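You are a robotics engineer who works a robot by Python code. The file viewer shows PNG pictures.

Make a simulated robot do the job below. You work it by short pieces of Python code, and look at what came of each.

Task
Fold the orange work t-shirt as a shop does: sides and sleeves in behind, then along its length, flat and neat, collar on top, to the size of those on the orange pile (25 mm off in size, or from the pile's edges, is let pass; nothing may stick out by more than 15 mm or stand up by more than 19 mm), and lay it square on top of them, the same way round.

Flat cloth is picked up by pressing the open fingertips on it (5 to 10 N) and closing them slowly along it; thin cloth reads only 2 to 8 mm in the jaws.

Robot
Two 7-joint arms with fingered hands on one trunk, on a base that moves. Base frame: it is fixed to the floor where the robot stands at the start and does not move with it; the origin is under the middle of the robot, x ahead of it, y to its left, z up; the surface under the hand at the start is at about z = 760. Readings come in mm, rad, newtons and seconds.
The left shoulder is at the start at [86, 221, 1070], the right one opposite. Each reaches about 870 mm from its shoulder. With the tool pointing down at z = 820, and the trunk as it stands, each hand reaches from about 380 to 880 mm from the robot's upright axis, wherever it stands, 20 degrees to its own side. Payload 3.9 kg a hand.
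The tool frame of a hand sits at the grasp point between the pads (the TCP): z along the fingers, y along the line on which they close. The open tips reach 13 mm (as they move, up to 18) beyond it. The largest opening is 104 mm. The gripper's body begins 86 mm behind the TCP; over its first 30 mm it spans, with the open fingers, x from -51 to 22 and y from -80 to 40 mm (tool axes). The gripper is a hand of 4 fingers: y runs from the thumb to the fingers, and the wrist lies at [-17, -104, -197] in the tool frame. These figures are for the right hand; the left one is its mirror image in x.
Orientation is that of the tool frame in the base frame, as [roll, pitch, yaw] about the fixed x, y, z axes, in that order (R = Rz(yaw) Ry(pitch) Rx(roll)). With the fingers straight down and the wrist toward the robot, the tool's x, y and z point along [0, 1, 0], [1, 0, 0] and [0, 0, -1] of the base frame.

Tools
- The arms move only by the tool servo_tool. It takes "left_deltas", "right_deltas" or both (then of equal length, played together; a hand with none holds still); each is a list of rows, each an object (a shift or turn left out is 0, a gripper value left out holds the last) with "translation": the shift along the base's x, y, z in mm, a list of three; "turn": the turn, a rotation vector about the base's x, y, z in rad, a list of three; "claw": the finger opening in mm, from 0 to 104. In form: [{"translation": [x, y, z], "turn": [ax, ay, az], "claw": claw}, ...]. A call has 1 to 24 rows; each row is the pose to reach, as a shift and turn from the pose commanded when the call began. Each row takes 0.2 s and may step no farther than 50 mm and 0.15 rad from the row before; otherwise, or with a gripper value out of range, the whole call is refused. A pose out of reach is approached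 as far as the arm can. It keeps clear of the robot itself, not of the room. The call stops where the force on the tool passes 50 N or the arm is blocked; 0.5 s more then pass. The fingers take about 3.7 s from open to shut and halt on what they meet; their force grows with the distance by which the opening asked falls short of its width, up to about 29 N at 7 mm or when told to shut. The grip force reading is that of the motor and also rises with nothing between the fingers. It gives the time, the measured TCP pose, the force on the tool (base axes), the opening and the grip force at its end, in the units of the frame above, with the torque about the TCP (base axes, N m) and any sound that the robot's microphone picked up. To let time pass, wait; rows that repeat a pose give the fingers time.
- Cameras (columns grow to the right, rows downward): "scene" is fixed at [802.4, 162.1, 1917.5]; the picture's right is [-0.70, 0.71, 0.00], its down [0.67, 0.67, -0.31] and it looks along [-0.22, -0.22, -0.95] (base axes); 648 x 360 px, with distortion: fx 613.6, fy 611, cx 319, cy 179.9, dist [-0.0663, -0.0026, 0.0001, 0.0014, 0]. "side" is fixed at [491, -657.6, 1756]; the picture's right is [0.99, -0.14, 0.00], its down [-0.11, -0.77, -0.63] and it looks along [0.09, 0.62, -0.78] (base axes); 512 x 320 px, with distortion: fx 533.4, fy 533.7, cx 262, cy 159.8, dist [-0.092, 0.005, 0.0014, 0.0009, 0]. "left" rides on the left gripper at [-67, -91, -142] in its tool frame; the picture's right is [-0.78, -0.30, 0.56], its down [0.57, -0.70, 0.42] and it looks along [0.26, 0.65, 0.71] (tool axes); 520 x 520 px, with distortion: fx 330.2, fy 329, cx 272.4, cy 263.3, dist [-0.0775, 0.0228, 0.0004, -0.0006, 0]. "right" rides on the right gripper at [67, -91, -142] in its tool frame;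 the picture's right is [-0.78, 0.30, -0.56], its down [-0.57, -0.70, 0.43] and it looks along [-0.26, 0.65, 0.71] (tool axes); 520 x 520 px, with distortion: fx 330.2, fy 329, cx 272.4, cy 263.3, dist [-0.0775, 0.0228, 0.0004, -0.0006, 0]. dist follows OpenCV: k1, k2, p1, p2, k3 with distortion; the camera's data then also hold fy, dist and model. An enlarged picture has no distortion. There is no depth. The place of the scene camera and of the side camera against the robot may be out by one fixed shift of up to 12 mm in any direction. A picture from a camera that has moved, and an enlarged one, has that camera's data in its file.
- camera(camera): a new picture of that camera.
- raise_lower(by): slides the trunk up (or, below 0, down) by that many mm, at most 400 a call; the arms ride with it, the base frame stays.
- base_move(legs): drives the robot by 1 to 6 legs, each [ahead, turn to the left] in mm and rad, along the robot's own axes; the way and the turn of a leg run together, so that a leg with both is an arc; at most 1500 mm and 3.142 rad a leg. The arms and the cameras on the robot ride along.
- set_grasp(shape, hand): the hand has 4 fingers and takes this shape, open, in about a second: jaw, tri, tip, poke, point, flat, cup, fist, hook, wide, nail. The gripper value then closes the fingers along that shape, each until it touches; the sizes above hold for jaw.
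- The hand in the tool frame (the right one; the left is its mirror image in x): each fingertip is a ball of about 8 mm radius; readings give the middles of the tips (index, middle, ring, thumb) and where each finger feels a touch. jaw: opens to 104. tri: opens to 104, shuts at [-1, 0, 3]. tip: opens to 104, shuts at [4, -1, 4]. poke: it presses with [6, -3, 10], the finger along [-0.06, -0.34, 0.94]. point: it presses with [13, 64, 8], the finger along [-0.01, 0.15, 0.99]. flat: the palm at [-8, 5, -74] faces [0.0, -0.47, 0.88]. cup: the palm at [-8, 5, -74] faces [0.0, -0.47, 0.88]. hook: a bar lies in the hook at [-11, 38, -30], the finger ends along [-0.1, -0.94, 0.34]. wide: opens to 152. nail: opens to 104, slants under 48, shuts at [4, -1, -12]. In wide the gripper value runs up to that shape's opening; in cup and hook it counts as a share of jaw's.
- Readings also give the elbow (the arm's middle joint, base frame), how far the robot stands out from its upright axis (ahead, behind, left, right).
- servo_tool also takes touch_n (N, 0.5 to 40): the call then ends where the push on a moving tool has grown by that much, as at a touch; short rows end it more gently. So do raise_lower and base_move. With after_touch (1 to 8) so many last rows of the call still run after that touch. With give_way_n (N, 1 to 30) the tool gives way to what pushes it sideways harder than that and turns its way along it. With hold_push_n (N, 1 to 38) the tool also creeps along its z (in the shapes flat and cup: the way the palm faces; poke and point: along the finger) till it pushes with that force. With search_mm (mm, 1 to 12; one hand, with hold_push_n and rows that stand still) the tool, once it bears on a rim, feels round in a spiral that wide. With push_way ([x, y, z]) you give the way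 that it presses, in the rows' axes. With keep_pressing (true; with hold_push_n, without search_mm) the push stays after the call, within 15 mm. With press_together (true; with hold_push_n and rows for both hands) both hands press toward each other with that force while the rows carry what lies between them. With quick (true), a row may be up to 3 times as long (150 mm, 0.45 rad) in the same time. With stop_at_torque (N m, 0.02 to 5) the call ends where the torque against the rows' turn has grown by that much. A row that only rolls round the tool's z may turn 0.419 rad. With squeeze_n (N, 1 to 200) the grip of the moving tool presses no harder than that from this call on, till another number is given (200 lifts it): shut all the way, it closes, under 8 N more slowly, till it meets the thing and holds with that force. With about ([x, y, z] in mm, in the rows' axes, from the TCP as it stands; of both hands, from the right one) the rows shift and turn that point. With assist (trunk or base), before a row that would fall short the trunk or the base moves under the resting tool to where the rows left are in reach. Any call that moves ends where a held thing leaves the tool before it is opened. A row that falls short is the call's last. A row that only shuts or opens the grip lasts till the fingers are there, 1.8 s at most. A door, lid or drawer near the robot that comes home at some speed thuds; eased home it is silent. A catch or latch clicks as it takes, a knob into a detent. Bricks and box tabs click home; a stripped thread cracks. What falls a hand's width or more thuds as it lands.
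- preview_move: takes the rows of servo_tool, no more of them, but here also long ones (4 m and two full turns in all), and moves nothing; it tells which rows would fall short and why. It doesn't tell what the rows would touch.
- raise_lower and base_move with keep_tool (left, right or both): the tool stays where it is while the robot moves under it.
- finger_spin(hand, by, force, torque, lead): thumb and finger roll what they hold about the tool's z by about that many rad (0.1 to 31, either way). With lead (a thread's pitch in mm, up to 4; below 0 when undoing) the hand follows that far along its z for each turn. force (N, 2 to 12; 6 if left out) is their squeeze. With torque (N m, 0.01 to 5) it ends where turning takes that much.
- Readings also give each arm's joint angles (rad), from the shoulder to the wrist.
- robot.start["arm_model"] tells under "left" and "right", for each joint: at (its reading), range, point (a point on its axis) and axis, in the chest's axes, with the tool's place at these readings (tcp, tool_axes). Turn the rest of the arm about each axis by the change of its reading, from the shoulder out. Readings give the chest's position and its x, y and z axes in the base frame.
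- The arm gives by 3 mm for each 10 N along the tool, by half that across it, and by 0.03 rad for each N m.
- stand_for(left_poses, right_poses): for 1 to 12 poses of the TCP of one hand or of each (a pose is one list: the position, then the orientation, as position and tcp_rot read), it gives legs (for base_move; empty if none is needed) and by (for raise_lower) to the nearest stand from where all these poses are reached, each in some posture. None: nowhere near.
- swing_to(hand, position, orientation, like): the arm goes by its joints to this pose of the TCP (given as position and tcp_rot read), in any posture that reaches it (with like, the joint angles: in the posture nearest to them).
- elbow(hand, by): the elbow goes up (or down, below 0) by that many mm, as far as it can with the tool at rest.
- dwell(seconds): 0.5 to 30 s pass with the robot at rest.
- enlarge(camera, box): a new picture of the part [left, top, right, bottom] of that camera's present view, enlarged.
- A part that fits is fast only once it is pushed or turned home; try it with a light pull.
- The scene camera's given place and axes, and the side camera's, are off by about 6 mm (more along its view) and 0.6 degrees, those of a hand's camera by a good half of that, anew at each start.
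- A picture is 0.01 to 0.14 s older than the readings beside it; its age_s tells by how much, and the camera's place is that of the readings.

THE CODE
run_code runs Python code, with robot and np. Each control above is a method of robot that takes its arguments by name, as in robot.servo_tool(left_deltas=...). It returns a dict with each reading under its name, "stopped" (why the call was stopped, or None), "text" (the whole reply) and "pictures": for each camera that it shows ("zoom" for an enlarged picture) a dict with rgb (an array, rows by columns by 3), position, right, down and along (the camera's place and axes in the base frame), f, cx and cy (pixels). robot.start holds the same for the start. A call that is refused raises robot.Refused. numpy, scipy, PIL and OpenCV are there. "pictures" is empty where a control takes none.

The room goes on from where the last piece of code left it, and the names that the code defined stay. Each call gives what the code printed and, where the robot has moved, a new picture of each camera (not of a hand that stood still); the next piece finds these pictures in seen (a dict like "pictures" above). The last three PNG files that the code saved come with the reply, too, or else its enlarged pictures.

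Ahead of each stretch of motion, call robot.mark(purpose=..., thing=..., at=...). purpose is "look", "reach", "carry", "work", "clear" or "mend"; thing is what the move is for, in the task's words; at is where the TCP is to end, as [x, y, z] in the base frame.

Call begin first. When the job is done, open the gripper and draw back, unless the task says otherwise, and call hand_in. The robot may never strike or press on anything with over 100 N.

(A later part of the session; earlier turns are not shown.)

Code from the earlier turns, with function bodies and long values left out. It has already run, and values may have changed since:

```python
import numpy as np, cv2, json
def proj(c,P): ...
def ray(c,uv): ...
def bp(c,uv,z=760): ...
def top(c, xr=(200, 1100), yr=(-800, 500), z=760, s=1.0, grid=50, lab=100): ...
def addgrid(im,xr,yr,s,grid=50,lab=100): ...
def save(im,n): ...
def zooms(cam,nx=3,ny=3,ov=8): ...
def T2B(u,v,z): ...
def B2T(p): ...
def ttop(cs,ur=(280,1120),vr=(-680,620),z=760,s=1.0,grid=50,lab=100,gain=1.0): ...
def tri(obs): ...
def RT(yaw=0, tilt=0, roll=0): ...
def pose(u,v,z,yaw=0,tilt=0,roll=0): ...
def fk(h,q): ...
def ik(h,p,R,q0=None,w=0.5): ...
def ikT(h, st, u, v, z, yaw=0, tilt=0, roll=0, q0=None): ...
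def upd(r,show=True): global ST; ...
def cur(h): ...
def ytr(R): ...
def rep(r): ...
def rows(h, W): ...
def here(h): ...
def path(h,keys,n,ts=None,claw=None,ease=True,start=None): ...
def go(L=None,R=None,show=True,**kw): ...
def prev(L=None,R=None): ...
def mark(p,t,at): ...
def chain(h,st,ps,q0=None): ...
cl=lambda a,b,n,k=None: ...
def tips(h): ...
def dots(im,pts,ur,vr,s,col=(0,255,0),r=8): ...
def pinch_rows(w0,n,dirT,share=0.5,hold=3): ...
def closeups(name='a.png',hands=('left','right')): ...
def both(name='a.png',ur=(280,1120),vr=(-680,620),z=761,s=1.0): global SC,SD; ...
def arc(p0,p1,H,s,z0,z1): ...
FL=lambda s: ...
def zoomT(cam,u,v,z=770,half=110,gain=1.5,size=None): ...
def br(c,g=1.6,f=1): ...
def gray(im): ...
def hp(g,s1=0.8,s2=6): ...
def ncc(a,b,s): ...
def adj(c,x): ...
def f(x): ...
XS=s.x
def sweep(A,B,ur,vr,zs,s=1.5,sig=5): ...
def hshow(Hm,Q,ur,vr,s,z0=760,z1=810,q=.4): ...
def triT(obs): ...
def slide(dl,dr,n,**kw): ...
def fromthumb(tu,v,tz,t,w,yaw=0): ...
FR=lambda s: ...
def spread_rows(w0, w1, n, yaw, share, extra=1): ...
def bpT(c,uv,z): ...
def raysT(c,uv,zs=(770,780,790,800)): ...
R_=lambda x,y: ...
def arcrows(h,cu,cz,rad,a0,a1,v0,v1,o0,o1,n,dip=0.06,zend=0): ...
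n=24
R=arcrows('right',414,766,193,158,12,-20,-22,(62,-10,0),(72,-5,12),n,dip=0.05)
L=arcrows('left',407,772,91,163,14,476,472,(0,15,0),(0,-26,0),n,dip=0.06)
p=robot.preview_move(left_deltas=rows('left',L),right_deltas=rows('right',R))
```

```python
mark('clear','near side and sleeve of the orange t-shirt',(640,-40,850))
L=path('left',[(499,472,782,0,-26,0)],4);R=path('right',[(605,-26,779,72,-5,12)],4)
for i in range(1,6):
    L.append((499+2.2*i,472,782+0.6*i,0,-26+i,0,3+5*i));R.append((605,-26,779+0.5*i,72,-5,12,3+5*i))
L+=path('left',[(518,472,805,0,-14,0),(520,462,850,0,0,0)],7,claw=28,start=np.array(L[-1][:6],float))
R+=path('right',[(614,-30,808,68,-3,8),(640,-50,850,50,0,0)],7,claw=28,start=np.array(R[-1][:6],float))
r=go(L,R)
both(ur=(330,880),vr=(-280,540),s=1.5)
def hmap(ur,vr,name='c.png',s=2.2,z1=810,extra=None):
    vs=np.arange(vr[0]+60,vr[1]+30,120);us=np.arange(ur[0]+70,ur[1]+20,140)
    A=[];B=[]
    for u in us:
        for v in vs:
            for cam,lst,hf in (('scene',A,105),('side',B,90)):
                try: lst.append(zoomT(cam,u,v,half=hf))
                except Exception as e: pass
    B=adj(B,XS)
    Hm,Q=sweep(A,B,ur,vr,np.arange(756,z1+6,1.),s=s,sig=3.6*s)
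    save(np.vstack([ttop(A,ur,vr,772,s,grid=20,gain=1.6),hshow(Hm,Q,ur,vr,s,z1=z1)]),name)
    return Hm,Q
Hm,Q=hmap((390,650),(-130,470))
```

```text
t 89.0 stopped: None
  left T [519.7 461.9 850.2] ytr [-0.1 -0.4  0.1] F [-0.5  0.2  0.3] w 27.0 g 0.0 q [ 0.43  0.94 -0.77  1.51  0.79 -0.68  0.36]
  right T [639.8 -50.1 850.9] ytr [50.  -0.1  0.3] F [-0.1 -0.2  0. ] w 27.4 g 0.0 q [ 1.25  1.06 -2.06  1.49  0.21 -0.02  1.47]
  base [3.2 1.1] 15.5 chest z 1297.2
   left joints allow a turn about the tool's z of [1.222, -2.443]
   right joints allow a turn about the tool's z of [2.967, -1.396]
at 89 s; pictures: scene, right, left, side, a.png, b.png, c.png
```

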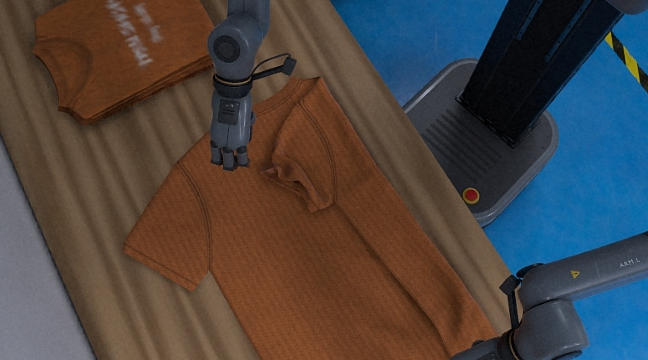

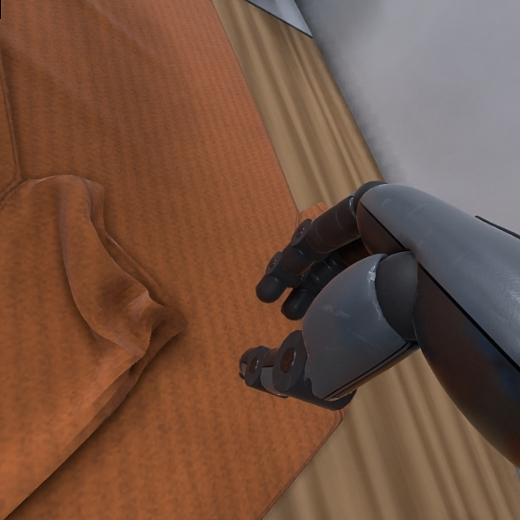

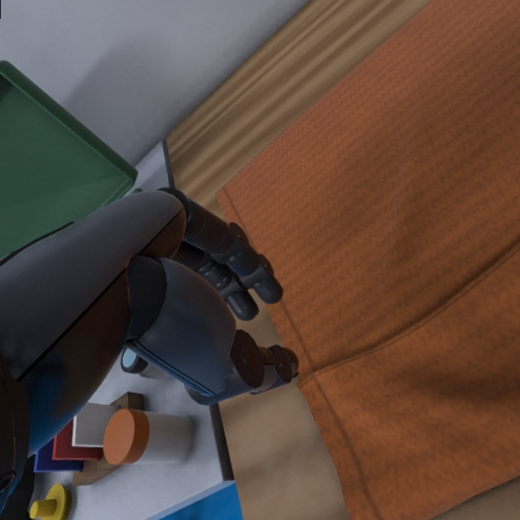

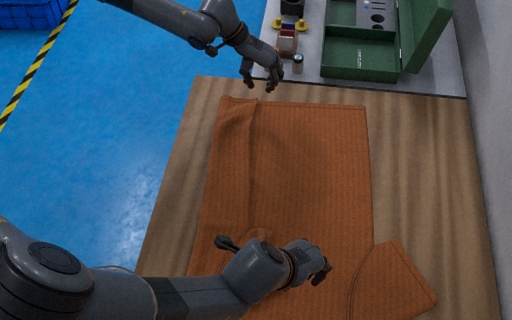

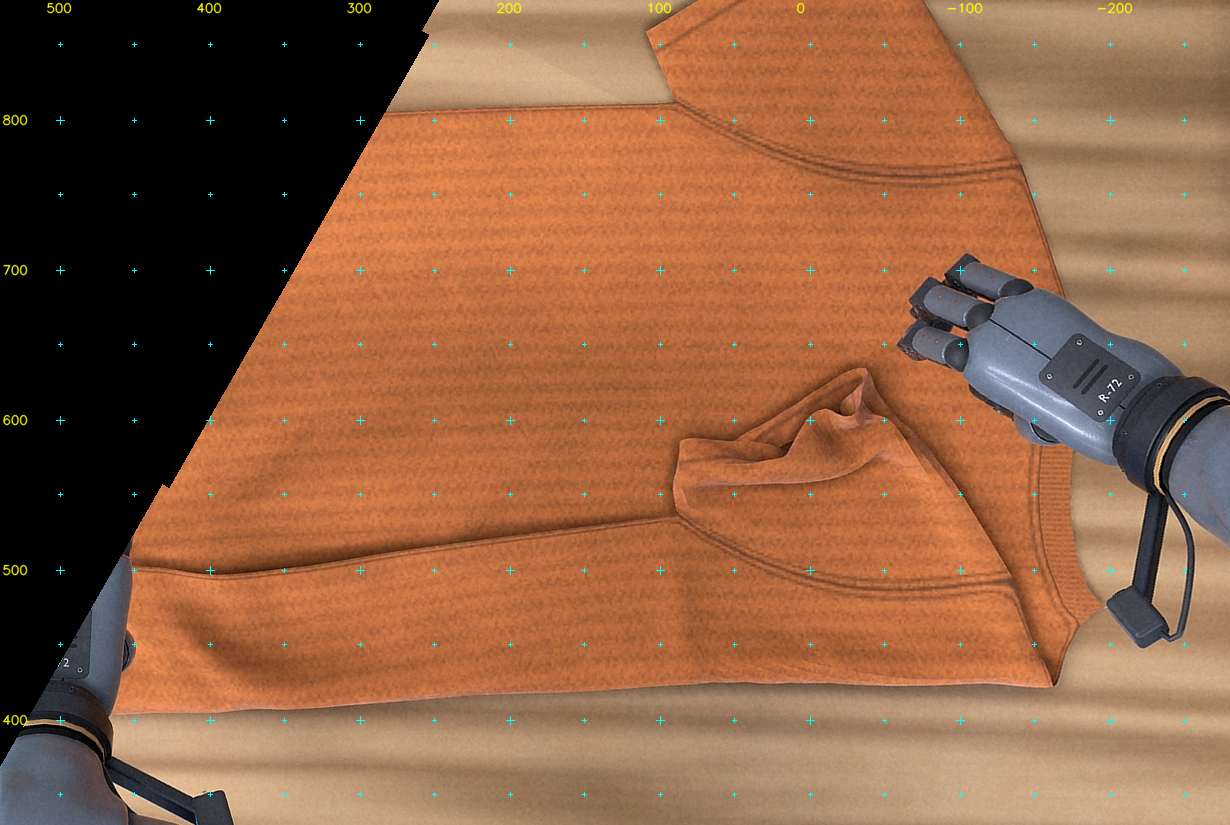

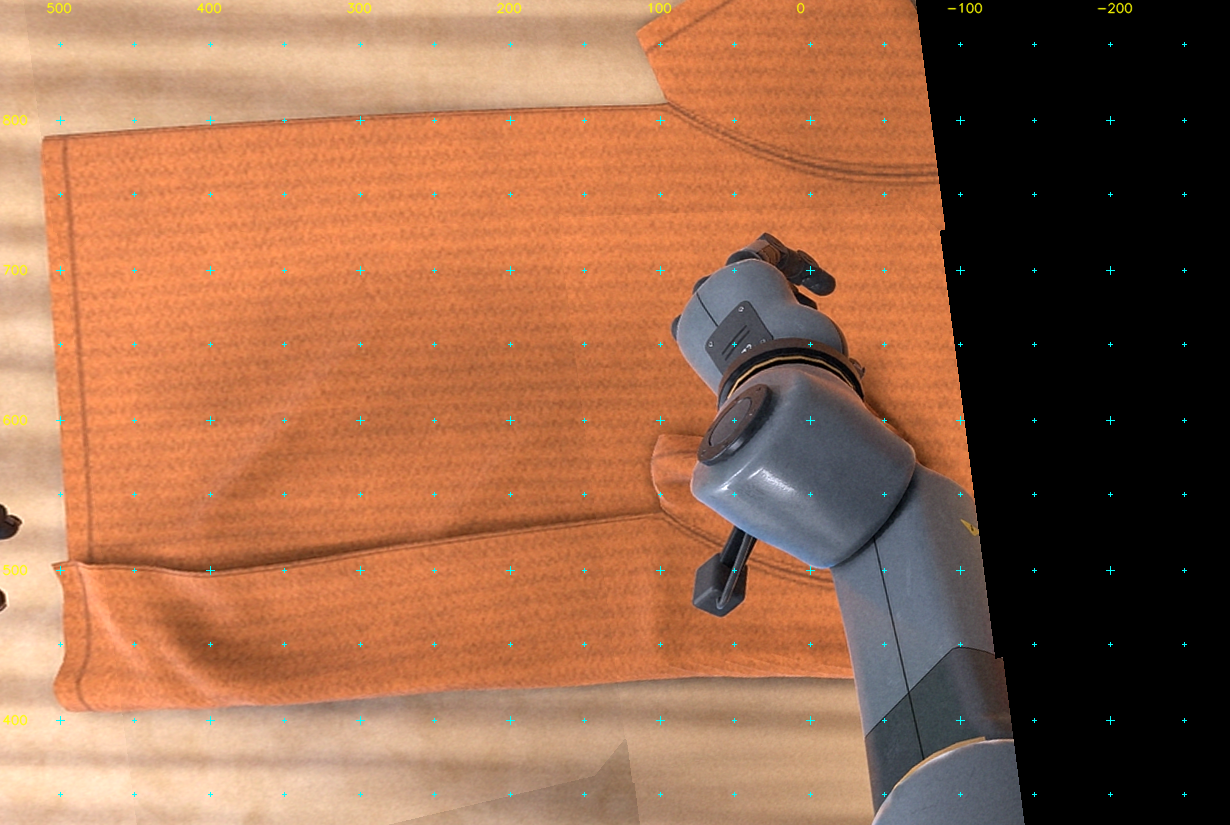

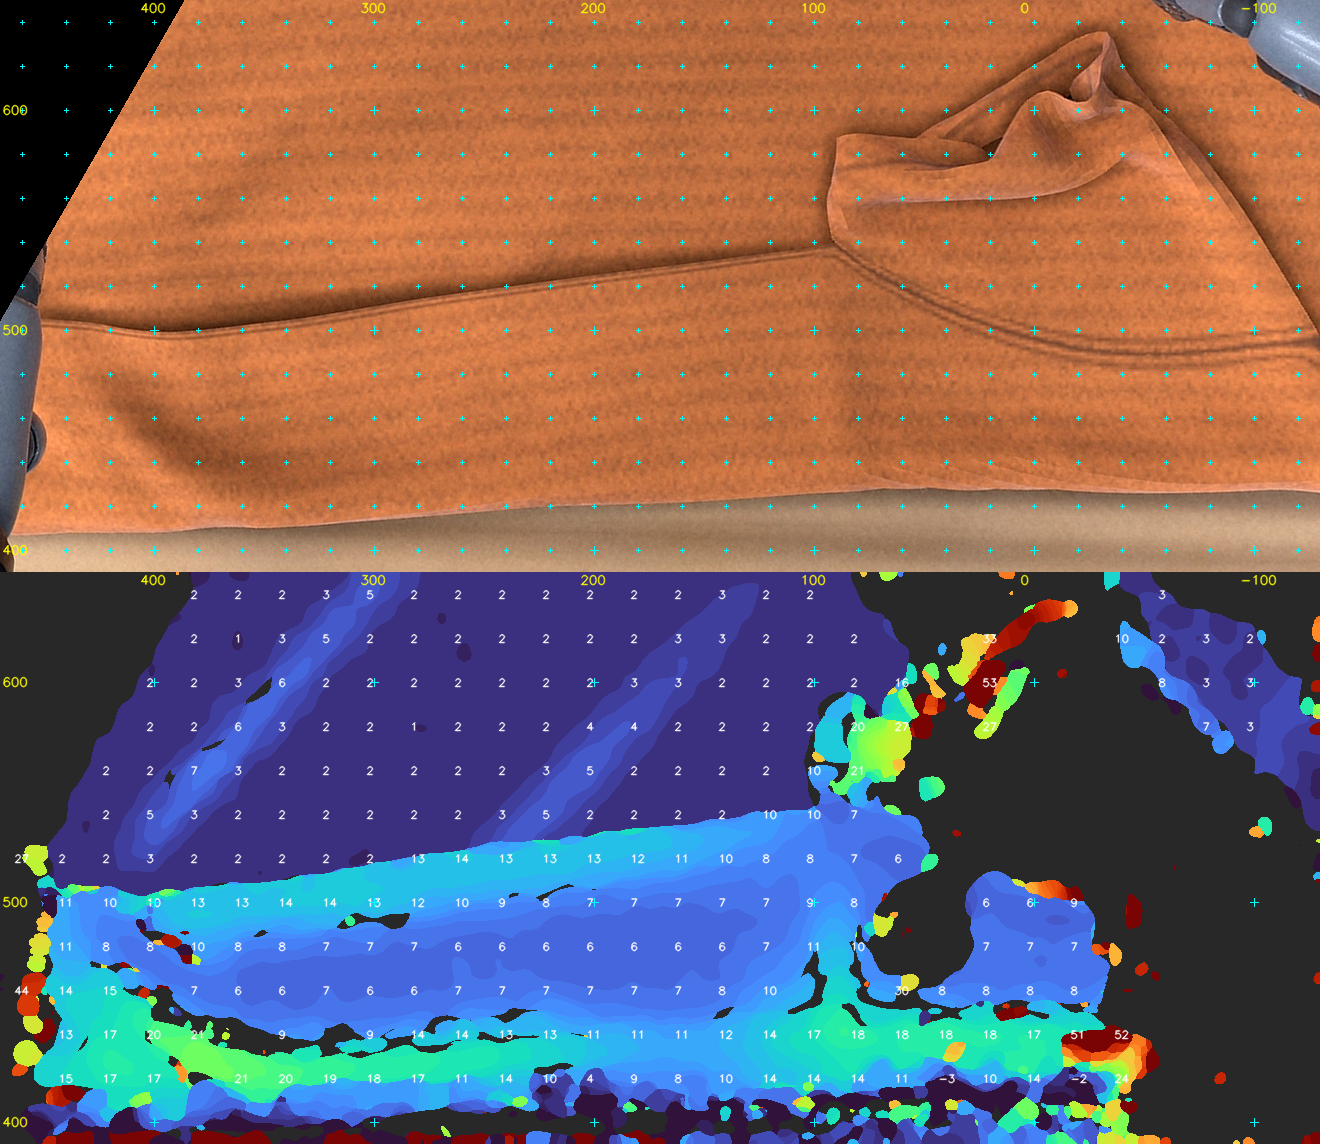

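```python
mark('work','smooth the folded sleeve and side of the orange t-shirt',(575,72,772))
n=12
R=path('right',[(575,20,835,30,0,0),(549,58,806,20,0,0),(553,61,790,20,0,0),(574,72,776,20,0,0)],n,ts=[.35,.62,.76,1])
L=path('left',[(440,400,835,0,0,0),(413,378,806,0,0,0),(412,376,795,0,0,0),(409,376,783,0,0,0)],n,ts=[.35,.62,.76,1])
go(L,R)
st=[{'translation':[0,0,0]}]*4
r=upd(robot.servo_tool(left_deltas=st,right_deltas=st,hold_push_n=6))
pl,pr=here('left'),here('right')
R=path('right',[(pr[0],pr[1],790,20,0,0),(574,35,812,20,0,0),(574,-4,808,20,0,0)],7)
L=path('left',[(pl[0],pl[1],800,0,0,0),(412,410,815,0,0,0),(408,462,810,0,0,0)],7)
r=go(L,R)
zr=robot.enlarge(camera='right',box=[40,160,340,460])['pictures']['zoom']
zb=zoomT('side',450,380,half=80)
save(np.hstack([br(zr,1.6,1.4)[:640],br(zb,1.6,2)[:, :800]]),'a.png')
Hm,Q=hmap((390,650),(-130,470))
```

```text
t 92.0 stopped: None
  left T [408.6 376.5 783.2] ytr [ 0.1  0.1 -0.1] F [-0.3  0.1  0.3] w 27.4 g 0.2 q [ 0.02  0.88 -0.72  1.78  0.3  -0.64  0.64]
  right T [574.3  72.  775.4] ytr [20.   0.  -0.3] F [-0.1 -0.2 -0.2] w 27.4 g 0.0 q [ 1.03  0.67 -1.87  1.47  0.22 -0.75  1.86]
  base [3.2 1.1] 15.5 chest z 1296.7
   left joints allow a turn about the tool's z of [0.524, -3.316]
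   right joints allow a turn about the tool's z of [1.745, -1.745]
t 93.2 stopped: None
  left T [408.9 377.  778.7] ytr [0.1 0.4 0. ] F [-0.3  1.   5.2] w 26.6 g 0.2 q [ 0.02  0.87 -0.72  1.76  0.28 -0.62  0.64]
  right T [574.2  72.4 770.1] ytr [20.   0.  -0.2] F [-0.1 -0.8  5.6] w 27.7 g 0.1 q [ 1.02  0.66 -1.86  1.44  0.22 -0.74  1.86]
  base [3.2 1.1] 15.5 chest z 1296.8
   left_mean force [0.03, 0.52, 2.74]
   right_mean force [-0.24, -0.55, 2.62]
   left joints allow a turn about the tool's z of [0.524, -3.316]
   right joints allow a turn about the tool's z of [1.745, -1.745]
t 95.0 stopped: None
  left T [408.1 461.8 807.3] ytr [ 0.  -0.4 -0. ] F [-0.6  0.2  0. ] w 26.6 g 0.1 q [ 0.08  1.08 -0.7   1.74  0.61 -0.54  0.5 ]
  right T [574.2  -3.8 805.3] ytr [20.   0.4  0.1] F [-0.1 -0.4  0.1] w 28.8 g 0.0 q [ 1.01  0.95 -1.85  1.69  0.13 -0.71  1.86]
  base [3.2 1.1] 15.5 chest z 1296.4
   left joints allow a turn about the tool's z of [0.349, -3.316]
   right joints allow a turn about the tool's z of [2.618, -2.269]
at 95 s; pictures: scene, right, left, side, a.png, c.png
```

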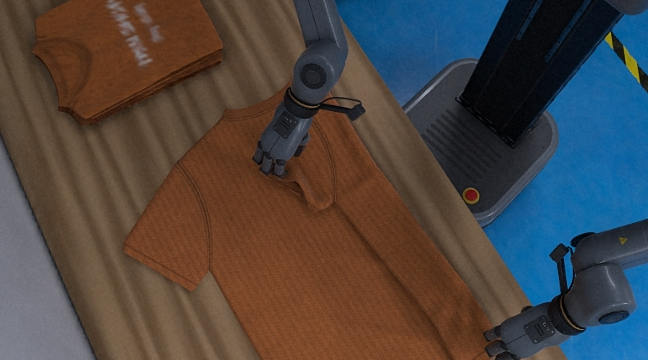

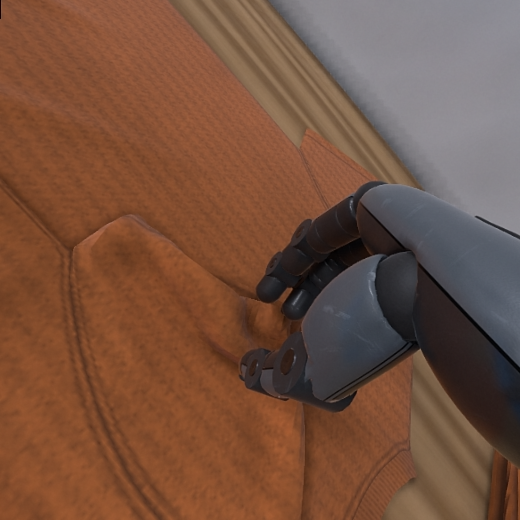

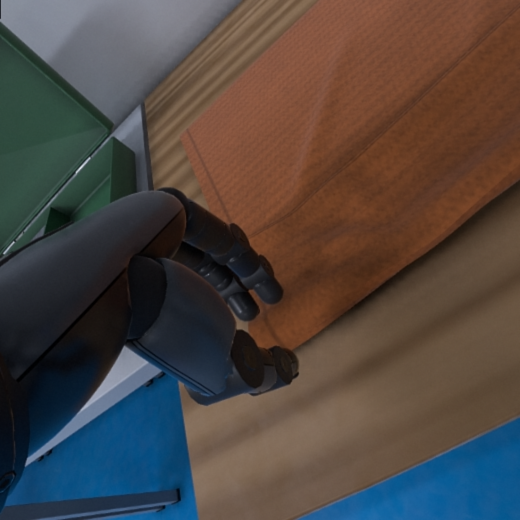

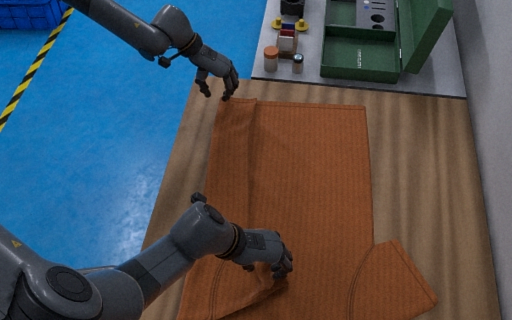

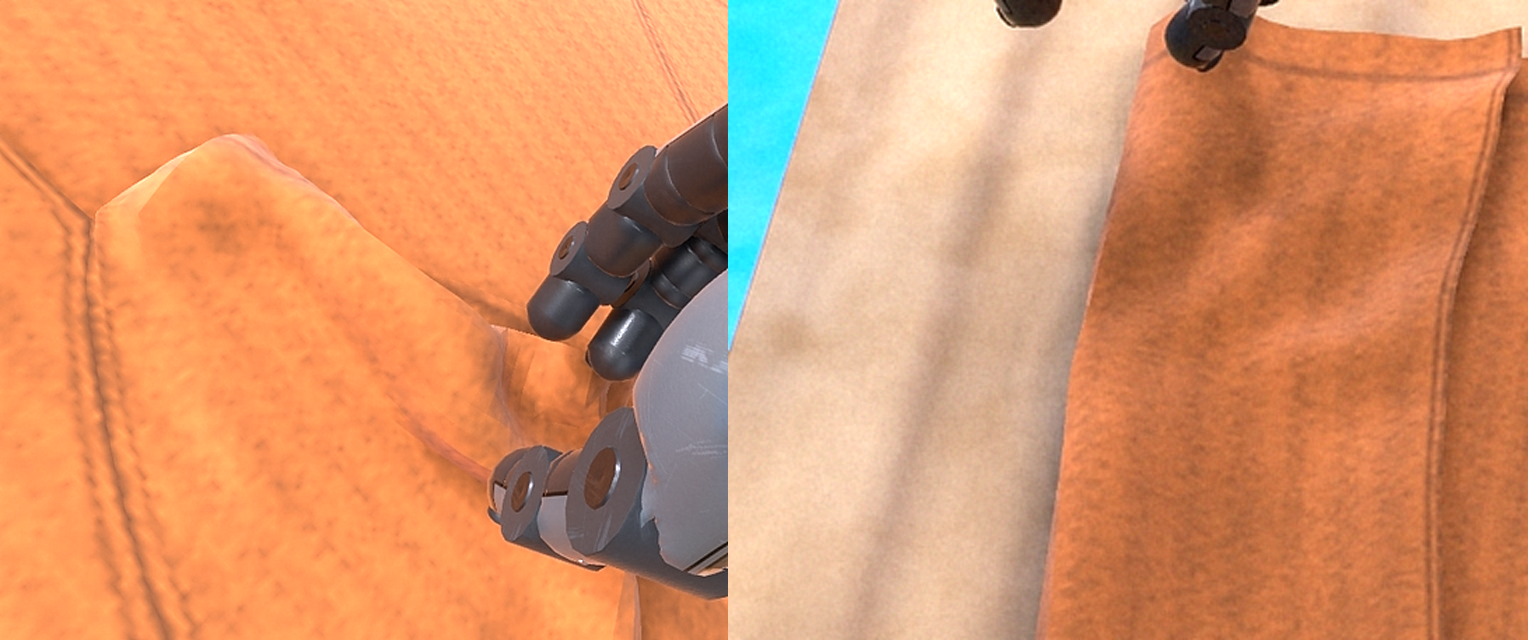

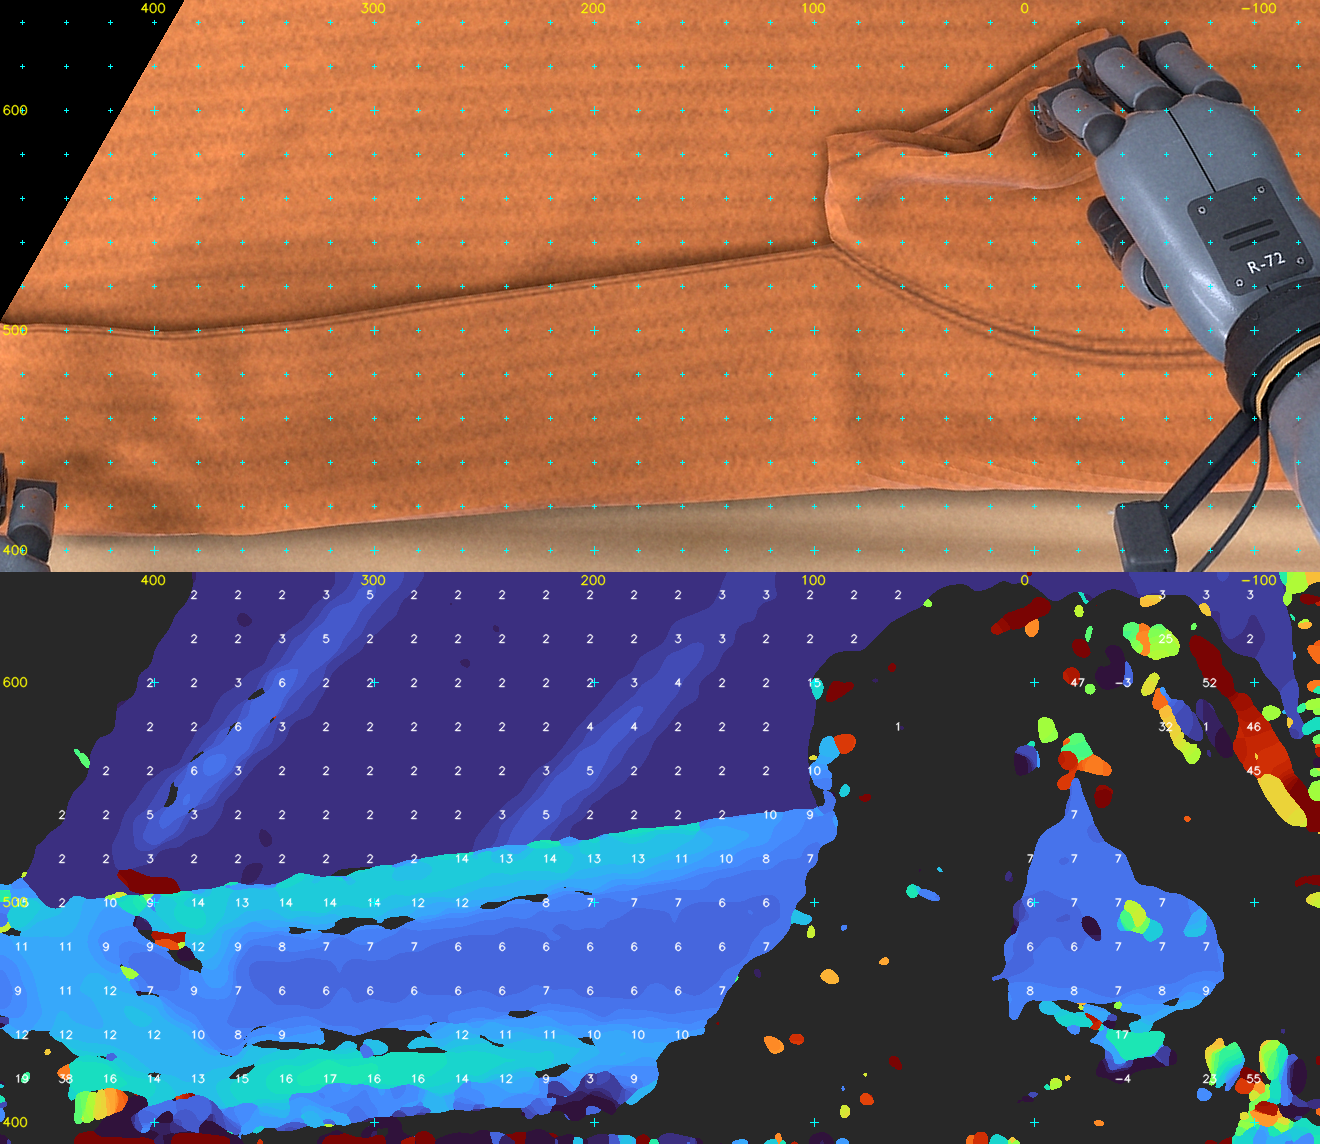

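```python
mark('mend','cuff of the orange t-shirt',(655,-60,822))
R=path('right',[(610,-30,822,30,0,0),(655,-62,824,45,0,0)],6)
L=path('left',[(460,455,860,0,0,0)],6)
r=go(L,R)
RA=[robot.enlarge(camera='right',box=[30,190,250,410])['pictures']['zoom']]
save(br(RA[0],1.6,2),'a.png')
za=zoomT('scene',590,15,z=780,half=62);save(br(za,1.8,2),'b.png')
```

```text
t 96.7 stopped: None
  left T [460.  454.6 860.3] ytr [ 0.   0.  -0.3] F [-0.3  0.   0. ] w 26.6 g 0.0 q [ 0.24  1.09 -0.7   1.76  0.72 -0.66  0.48]
  right T [655.4 -62.3 823.8] ytr [45.  -0.3  0.2] F [ 0.1 -0.3  0. ] w 28.8 g 0.0 q [ 1.16  1.   -2.    1.38  0.2  -0.04  1.52]
  base [3.2 1.1] 15.5 chest z 1296.6
   left joints allow a turn about the tool's z of [3.142, -3.316]
   right joints allow a turn about the tool's z of [2.618, -1.047]
at 97 s; pictures: scene, right, left, side, a.png, b.png
```

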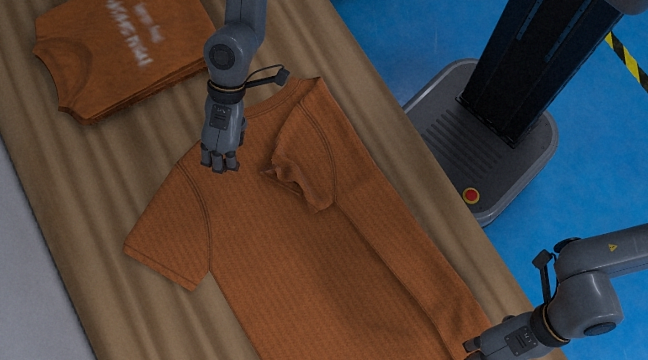

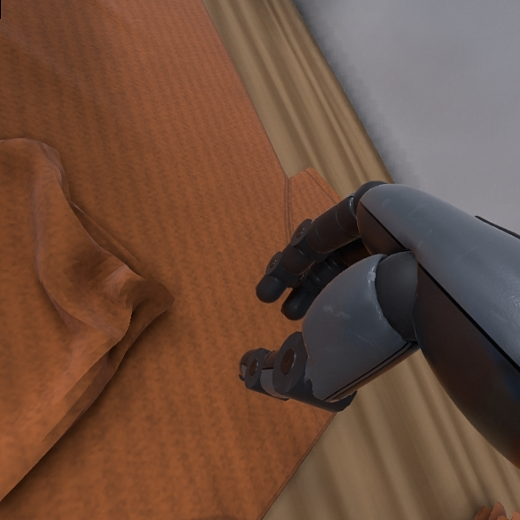

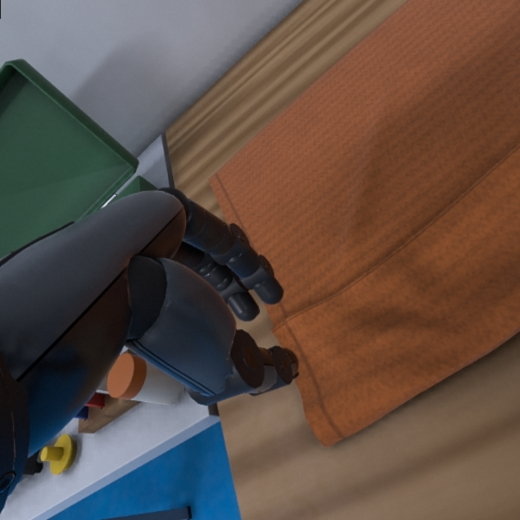

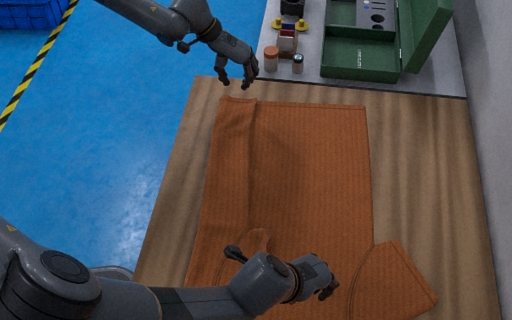

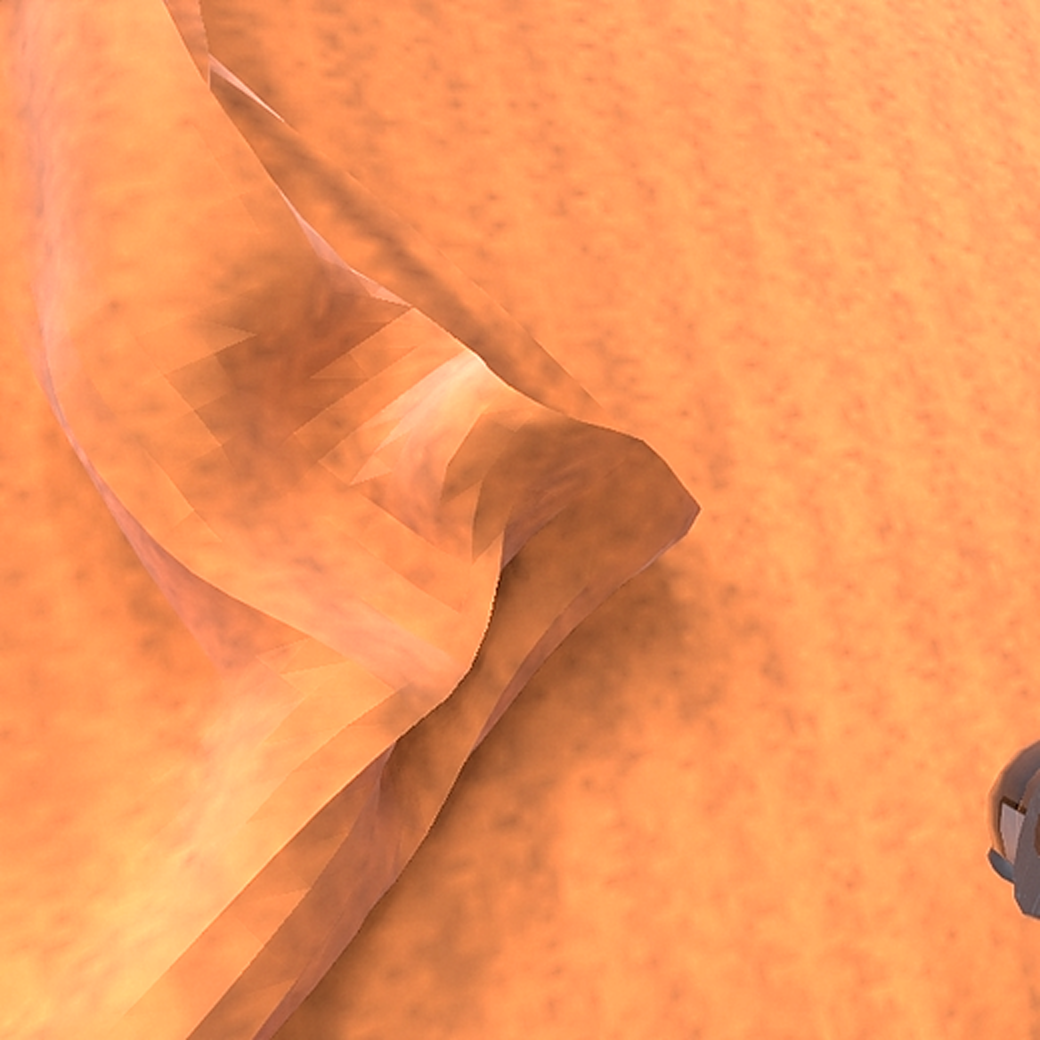

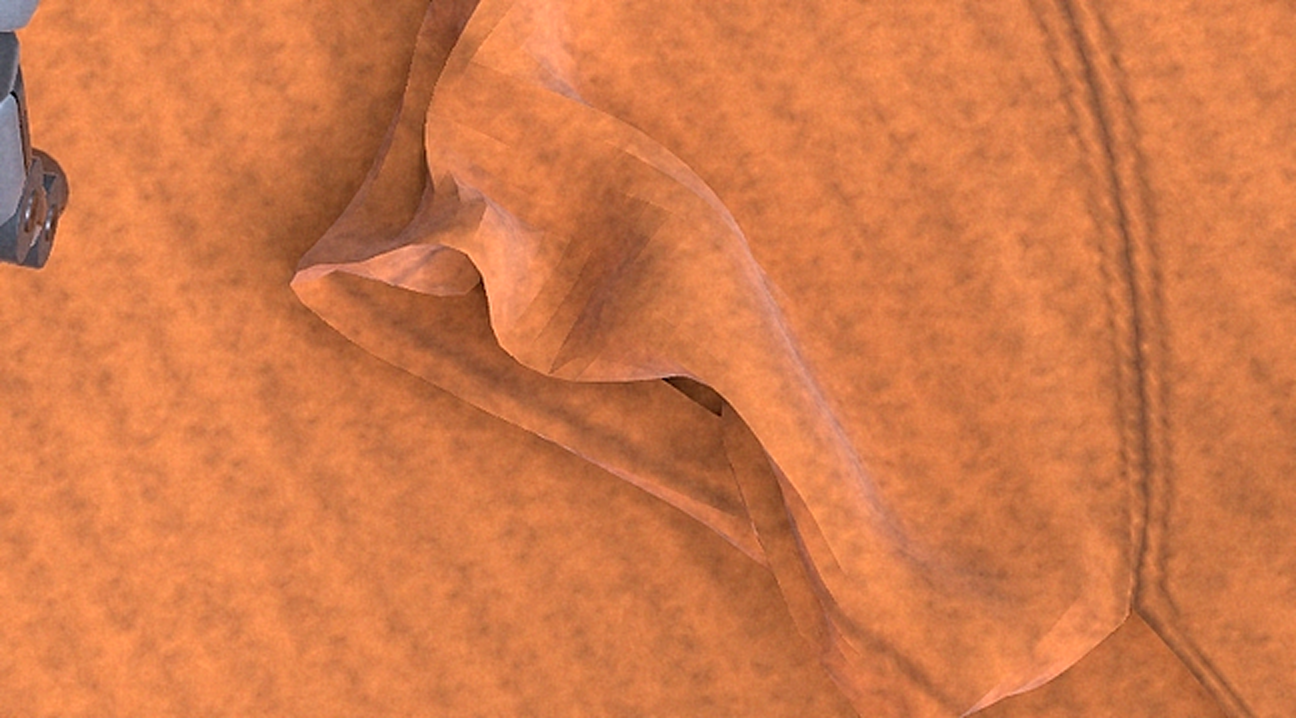

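```python
def offset_cam(h,pts,zt,A=None):
    cR=zooms(h,2,2);out=[]
    for (u,v) in pts:
        ur,vr=(u-30,u+30),(v-30,v+30)
        a=hp(gray(ttop([zoomT('scene',u,v,half=70)],ur,vr,762,2,grid=0)),1.2,8);b=hp(gray(ttop(cR,(ur[0]-15,ur[1]+15),(vr[0]-15,vr[1]+15),zt,2,grid=0)),1.2,8)
        m=cv2.matchTemplate(b,a,cv2.TM_CCOEFF_NORMED);i=np.unravel_index(m.argmax(),m.shape);out.append((u,v,round(float(m.max()),2),float(15-i[0]/2),float(15-i[1]/2)))
    return out
print(offset_cam('right',[(660,60),(650,120),(700,20),(680,-20)],756.5))
za2=adj(za,np.r_[T2B(-3.5,7,-5.5),0,0,0]);c=RA[0]
for n,pa,pb in [('outer',(293,283),(700,510)),('bandx',(765,562),(210,60)),('crest',(555,375),(410,306)),('notch',(455,180),(503,540))]:
    print(n,triT([(za2,np.array(pa)/2),(c,np.array(pb)/2)]))
ur,vr=(540,690),(-70,120)
a=ttop([za2],ur,vr,768,4,grid=10,lab=20,gain=1.8);save(a,'a.png')
print(tips('right'))
```

```text
[(660, 60, 0.91, -10.0, 9.0), (650, 120, 0.88, -10.5, 8.5), (700, 20, 0.89, -10.0, 10.0), (680, -20, 0.76, -9.5, 10.5)]
outer (array([631.3, -22.7, 769.2]), [array([6.8, 1.4]), array([8. , 3.4])])
bandx (array([583.5,  58.5, 759.2]), [array([ 5.9, -1.3]), array([8.5, 2.3])])
crest (array([599.7,  13.6, 768. ]), [array([ 6. , -0.3]), array([8.2, 2.4])])
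notch (array([600.1, -23.6, 778. ]), [array([1.6, 0.1]), array([2.2, 0.7])])
[[665.09846553 -40.49941923 819.93165539]
 [678.8110065  -54.21957263 819.35406487]
 [692.05700214 -68.85692471 823.47977979]
 [639.00521054 -79.17391852 820.80638361]]
at 97 s; pictures: a.png
```

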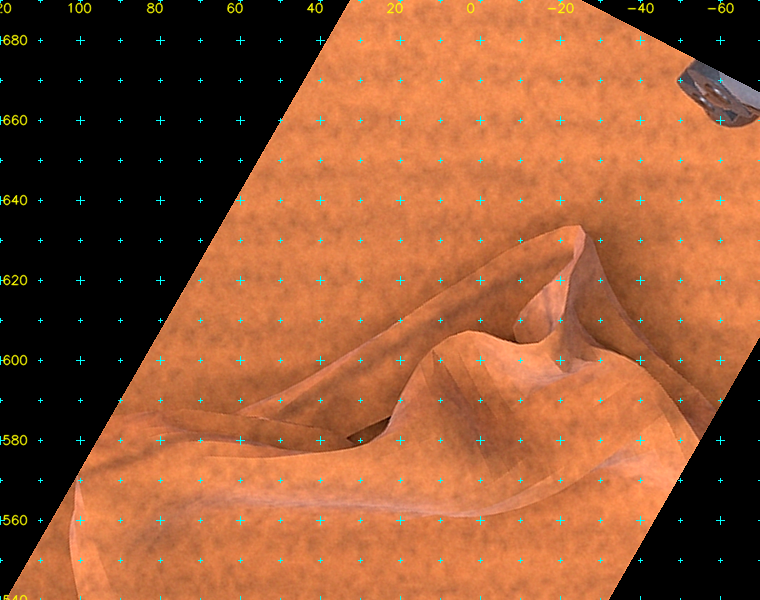

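```python
def byth(tu,tv,tz,yaw,t,w):
    p=T2B(tu,tv,tz)-RT(yaw,t,0)@np.array([0,-(w/2+9),3.0]);return tuple(B2T(p))+(yaw,t,0,w)
mark('mend','cuff of the orange t-shirt',byth(628,43,768,25,16,56))
k1=byth(592,16,812,27,14,56);k2=byth(587,23,778,25,16,56)
R=path('right',[k1,k2],8,claw=cl(29,56,8))
go(None,R,show=False)
r=upd(robot.servo_tool(right_deltas=[{'translation':[0,0,-4.*i]} for i in range(1,6)],touch_n=0.9))
print(tips('right'))
zr=robot.enlarge(camera='right',box=[130,280,330,480])['pictures']['zoom'];save(br(zr,1.6,1.6),'a.png')
za=zoomT('scene',590,15,z=780,half=62);save(br(za,1.8,1.6),'b.png')
```

```text
t 99.9 stopped: stopped in row 4 (right hand): the force on the tool changed by as much as was asked; the commanded pose now lies on the row's line, as far along as the tool got
  left T [459.6 454.6 860. ] ytr [ 0.   0.  -0.3] F [-0.5  0.1  0.4] w 26.6 g 0.1 q [ 0.24  1.09 -0.7   1.76  0.71 -0.66  0.48]
  right T [617.6  37.9 782.9] ytr [25.  15.8  0. ] F [-0.1 -0.2  1.5] w 54.7 g 0.1 q [ 0.66  0.75 -1.46  1.34 -0.4  -0.59  1.88]
  base [3.2 1.1] 15.5 chest z 1297.8
   right joints allow a turn about the tool's z of [2.618, -2.094]
   stopped in row 4 (right hand) the force on the tool changed by as much as was asked; the commanded pose now lies on the row's line, as far along as the tool got
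[[645.03617544  61.95893287 788.34079243]
 [654.97281242  43.86273783 788.30963925]
 [661.41607414  22.26229089 791.84871686]
 [586.09604707  22.89642727 769.91765685]]
at 100 s; pictures: scene, right, side, a.png, b.png
```

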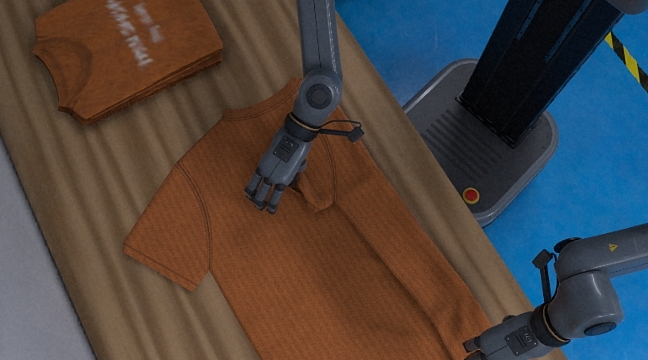

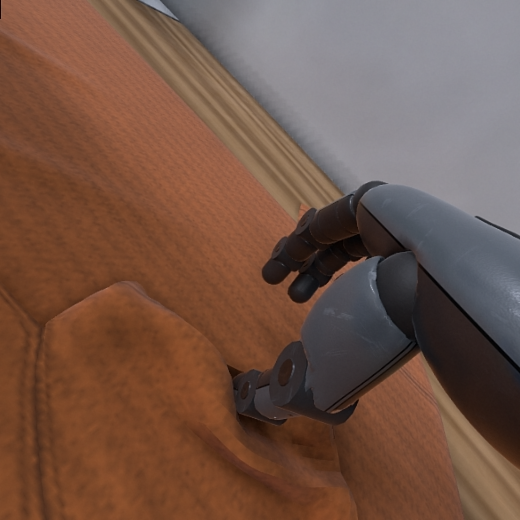

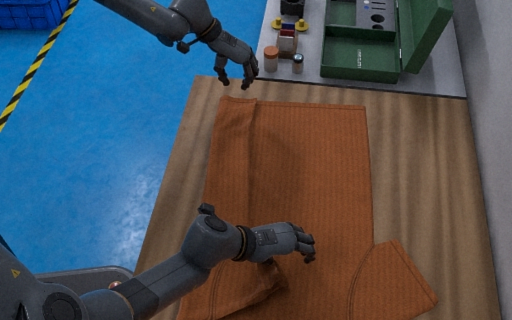

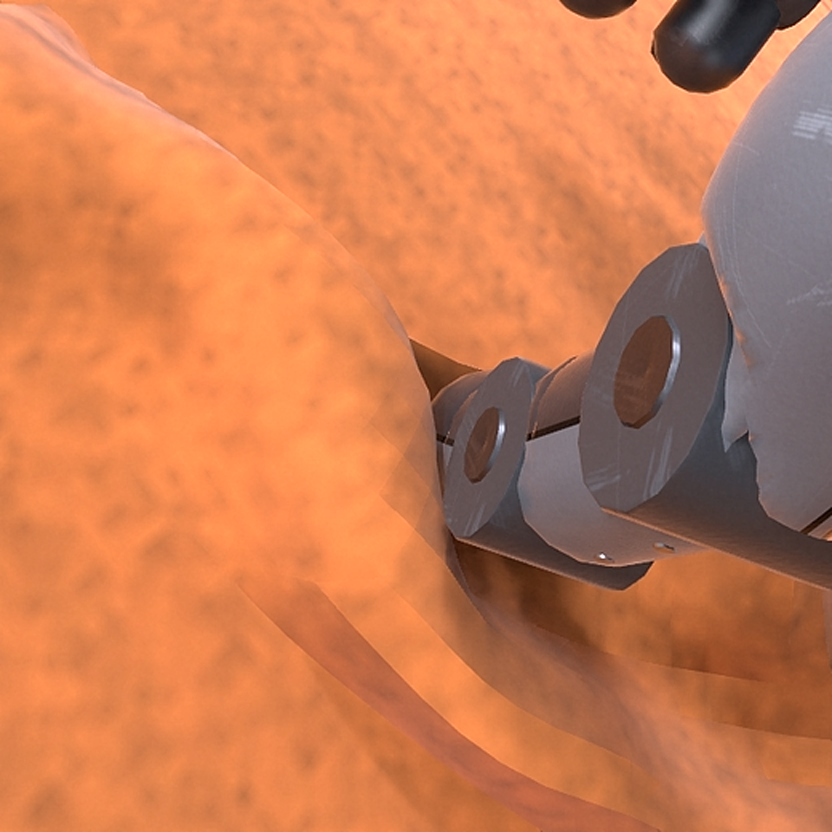

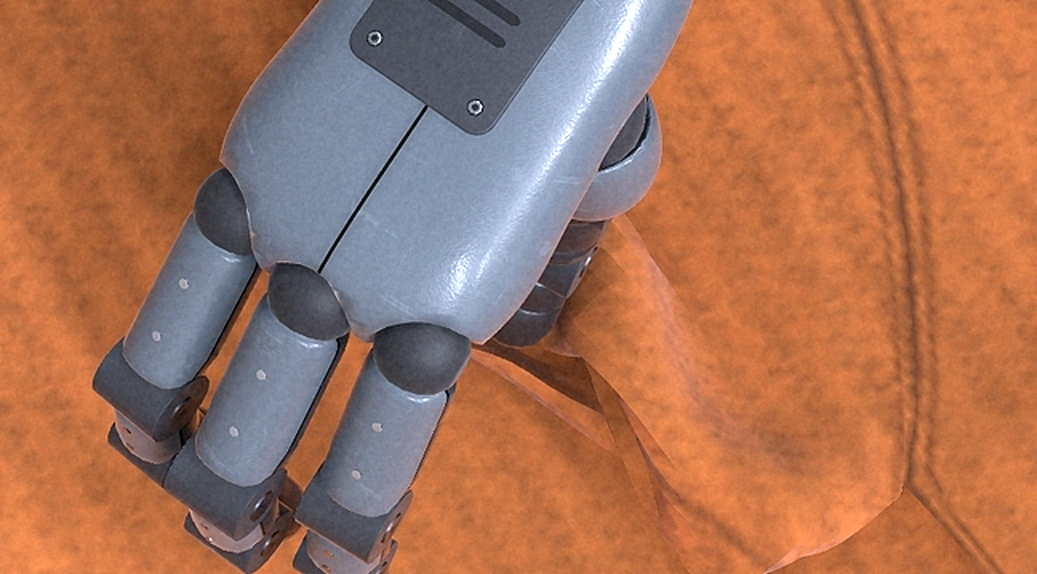

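```python
mark('mend','cuff of the orange t-shirt',byth(620,39,769,25,16,55))
R=[byth(586+0.9*d,23+0.43*d,z,25,16,55) for d,z in [(2,771.2),(8,771),(15,770.5),(22,770),(29,769),(35,768.5),(39,769),(42,775),(45,790)]]
R=[list(x[:6])+[None] for x in R]
R+=path('right',[(668,30,830,35,8,0),(665,-45,826,45,0,0)],7,claw=cl(55,30,7),start=np.array(R[-1][:6],float))
r=go(None,R)
RA=[robot.enlarge(camera='right',box=[10,170,270,430])['pictures']['zoom']]
save(br(RA[0],1.6,1.8),'a.png')
za=zoomT('scene',595,20,z=780,half=70);save(br(za,1.8,2),'b.png')
```

```text
t 103.7 stopped: None
  left T [459.8 454.2 860.1] ytr [ 0.   0.  -0.3] F [-0.3 -0.2  0.2] w 26.6 g 0.0 q [ 0.24  1.09 -0.7   1.76  0.71 -0.66  0.48]
  right T [665.1 -45.8 825.9] ytr [45.3  0.1  0. ] F [ 0.1 -0.2 -0.1] w 25.9 g 0.1 q [ 1.17  0.96 -2.    1.35  0.32 -0.05  1.42]
  base [3.2 1.1] 15.5 chest z 1298.5
   right joints allow a turn about the tool's z of [2.443, -1.047]
at 104 s; pictures: scene, right, side, a.png, b.png
```

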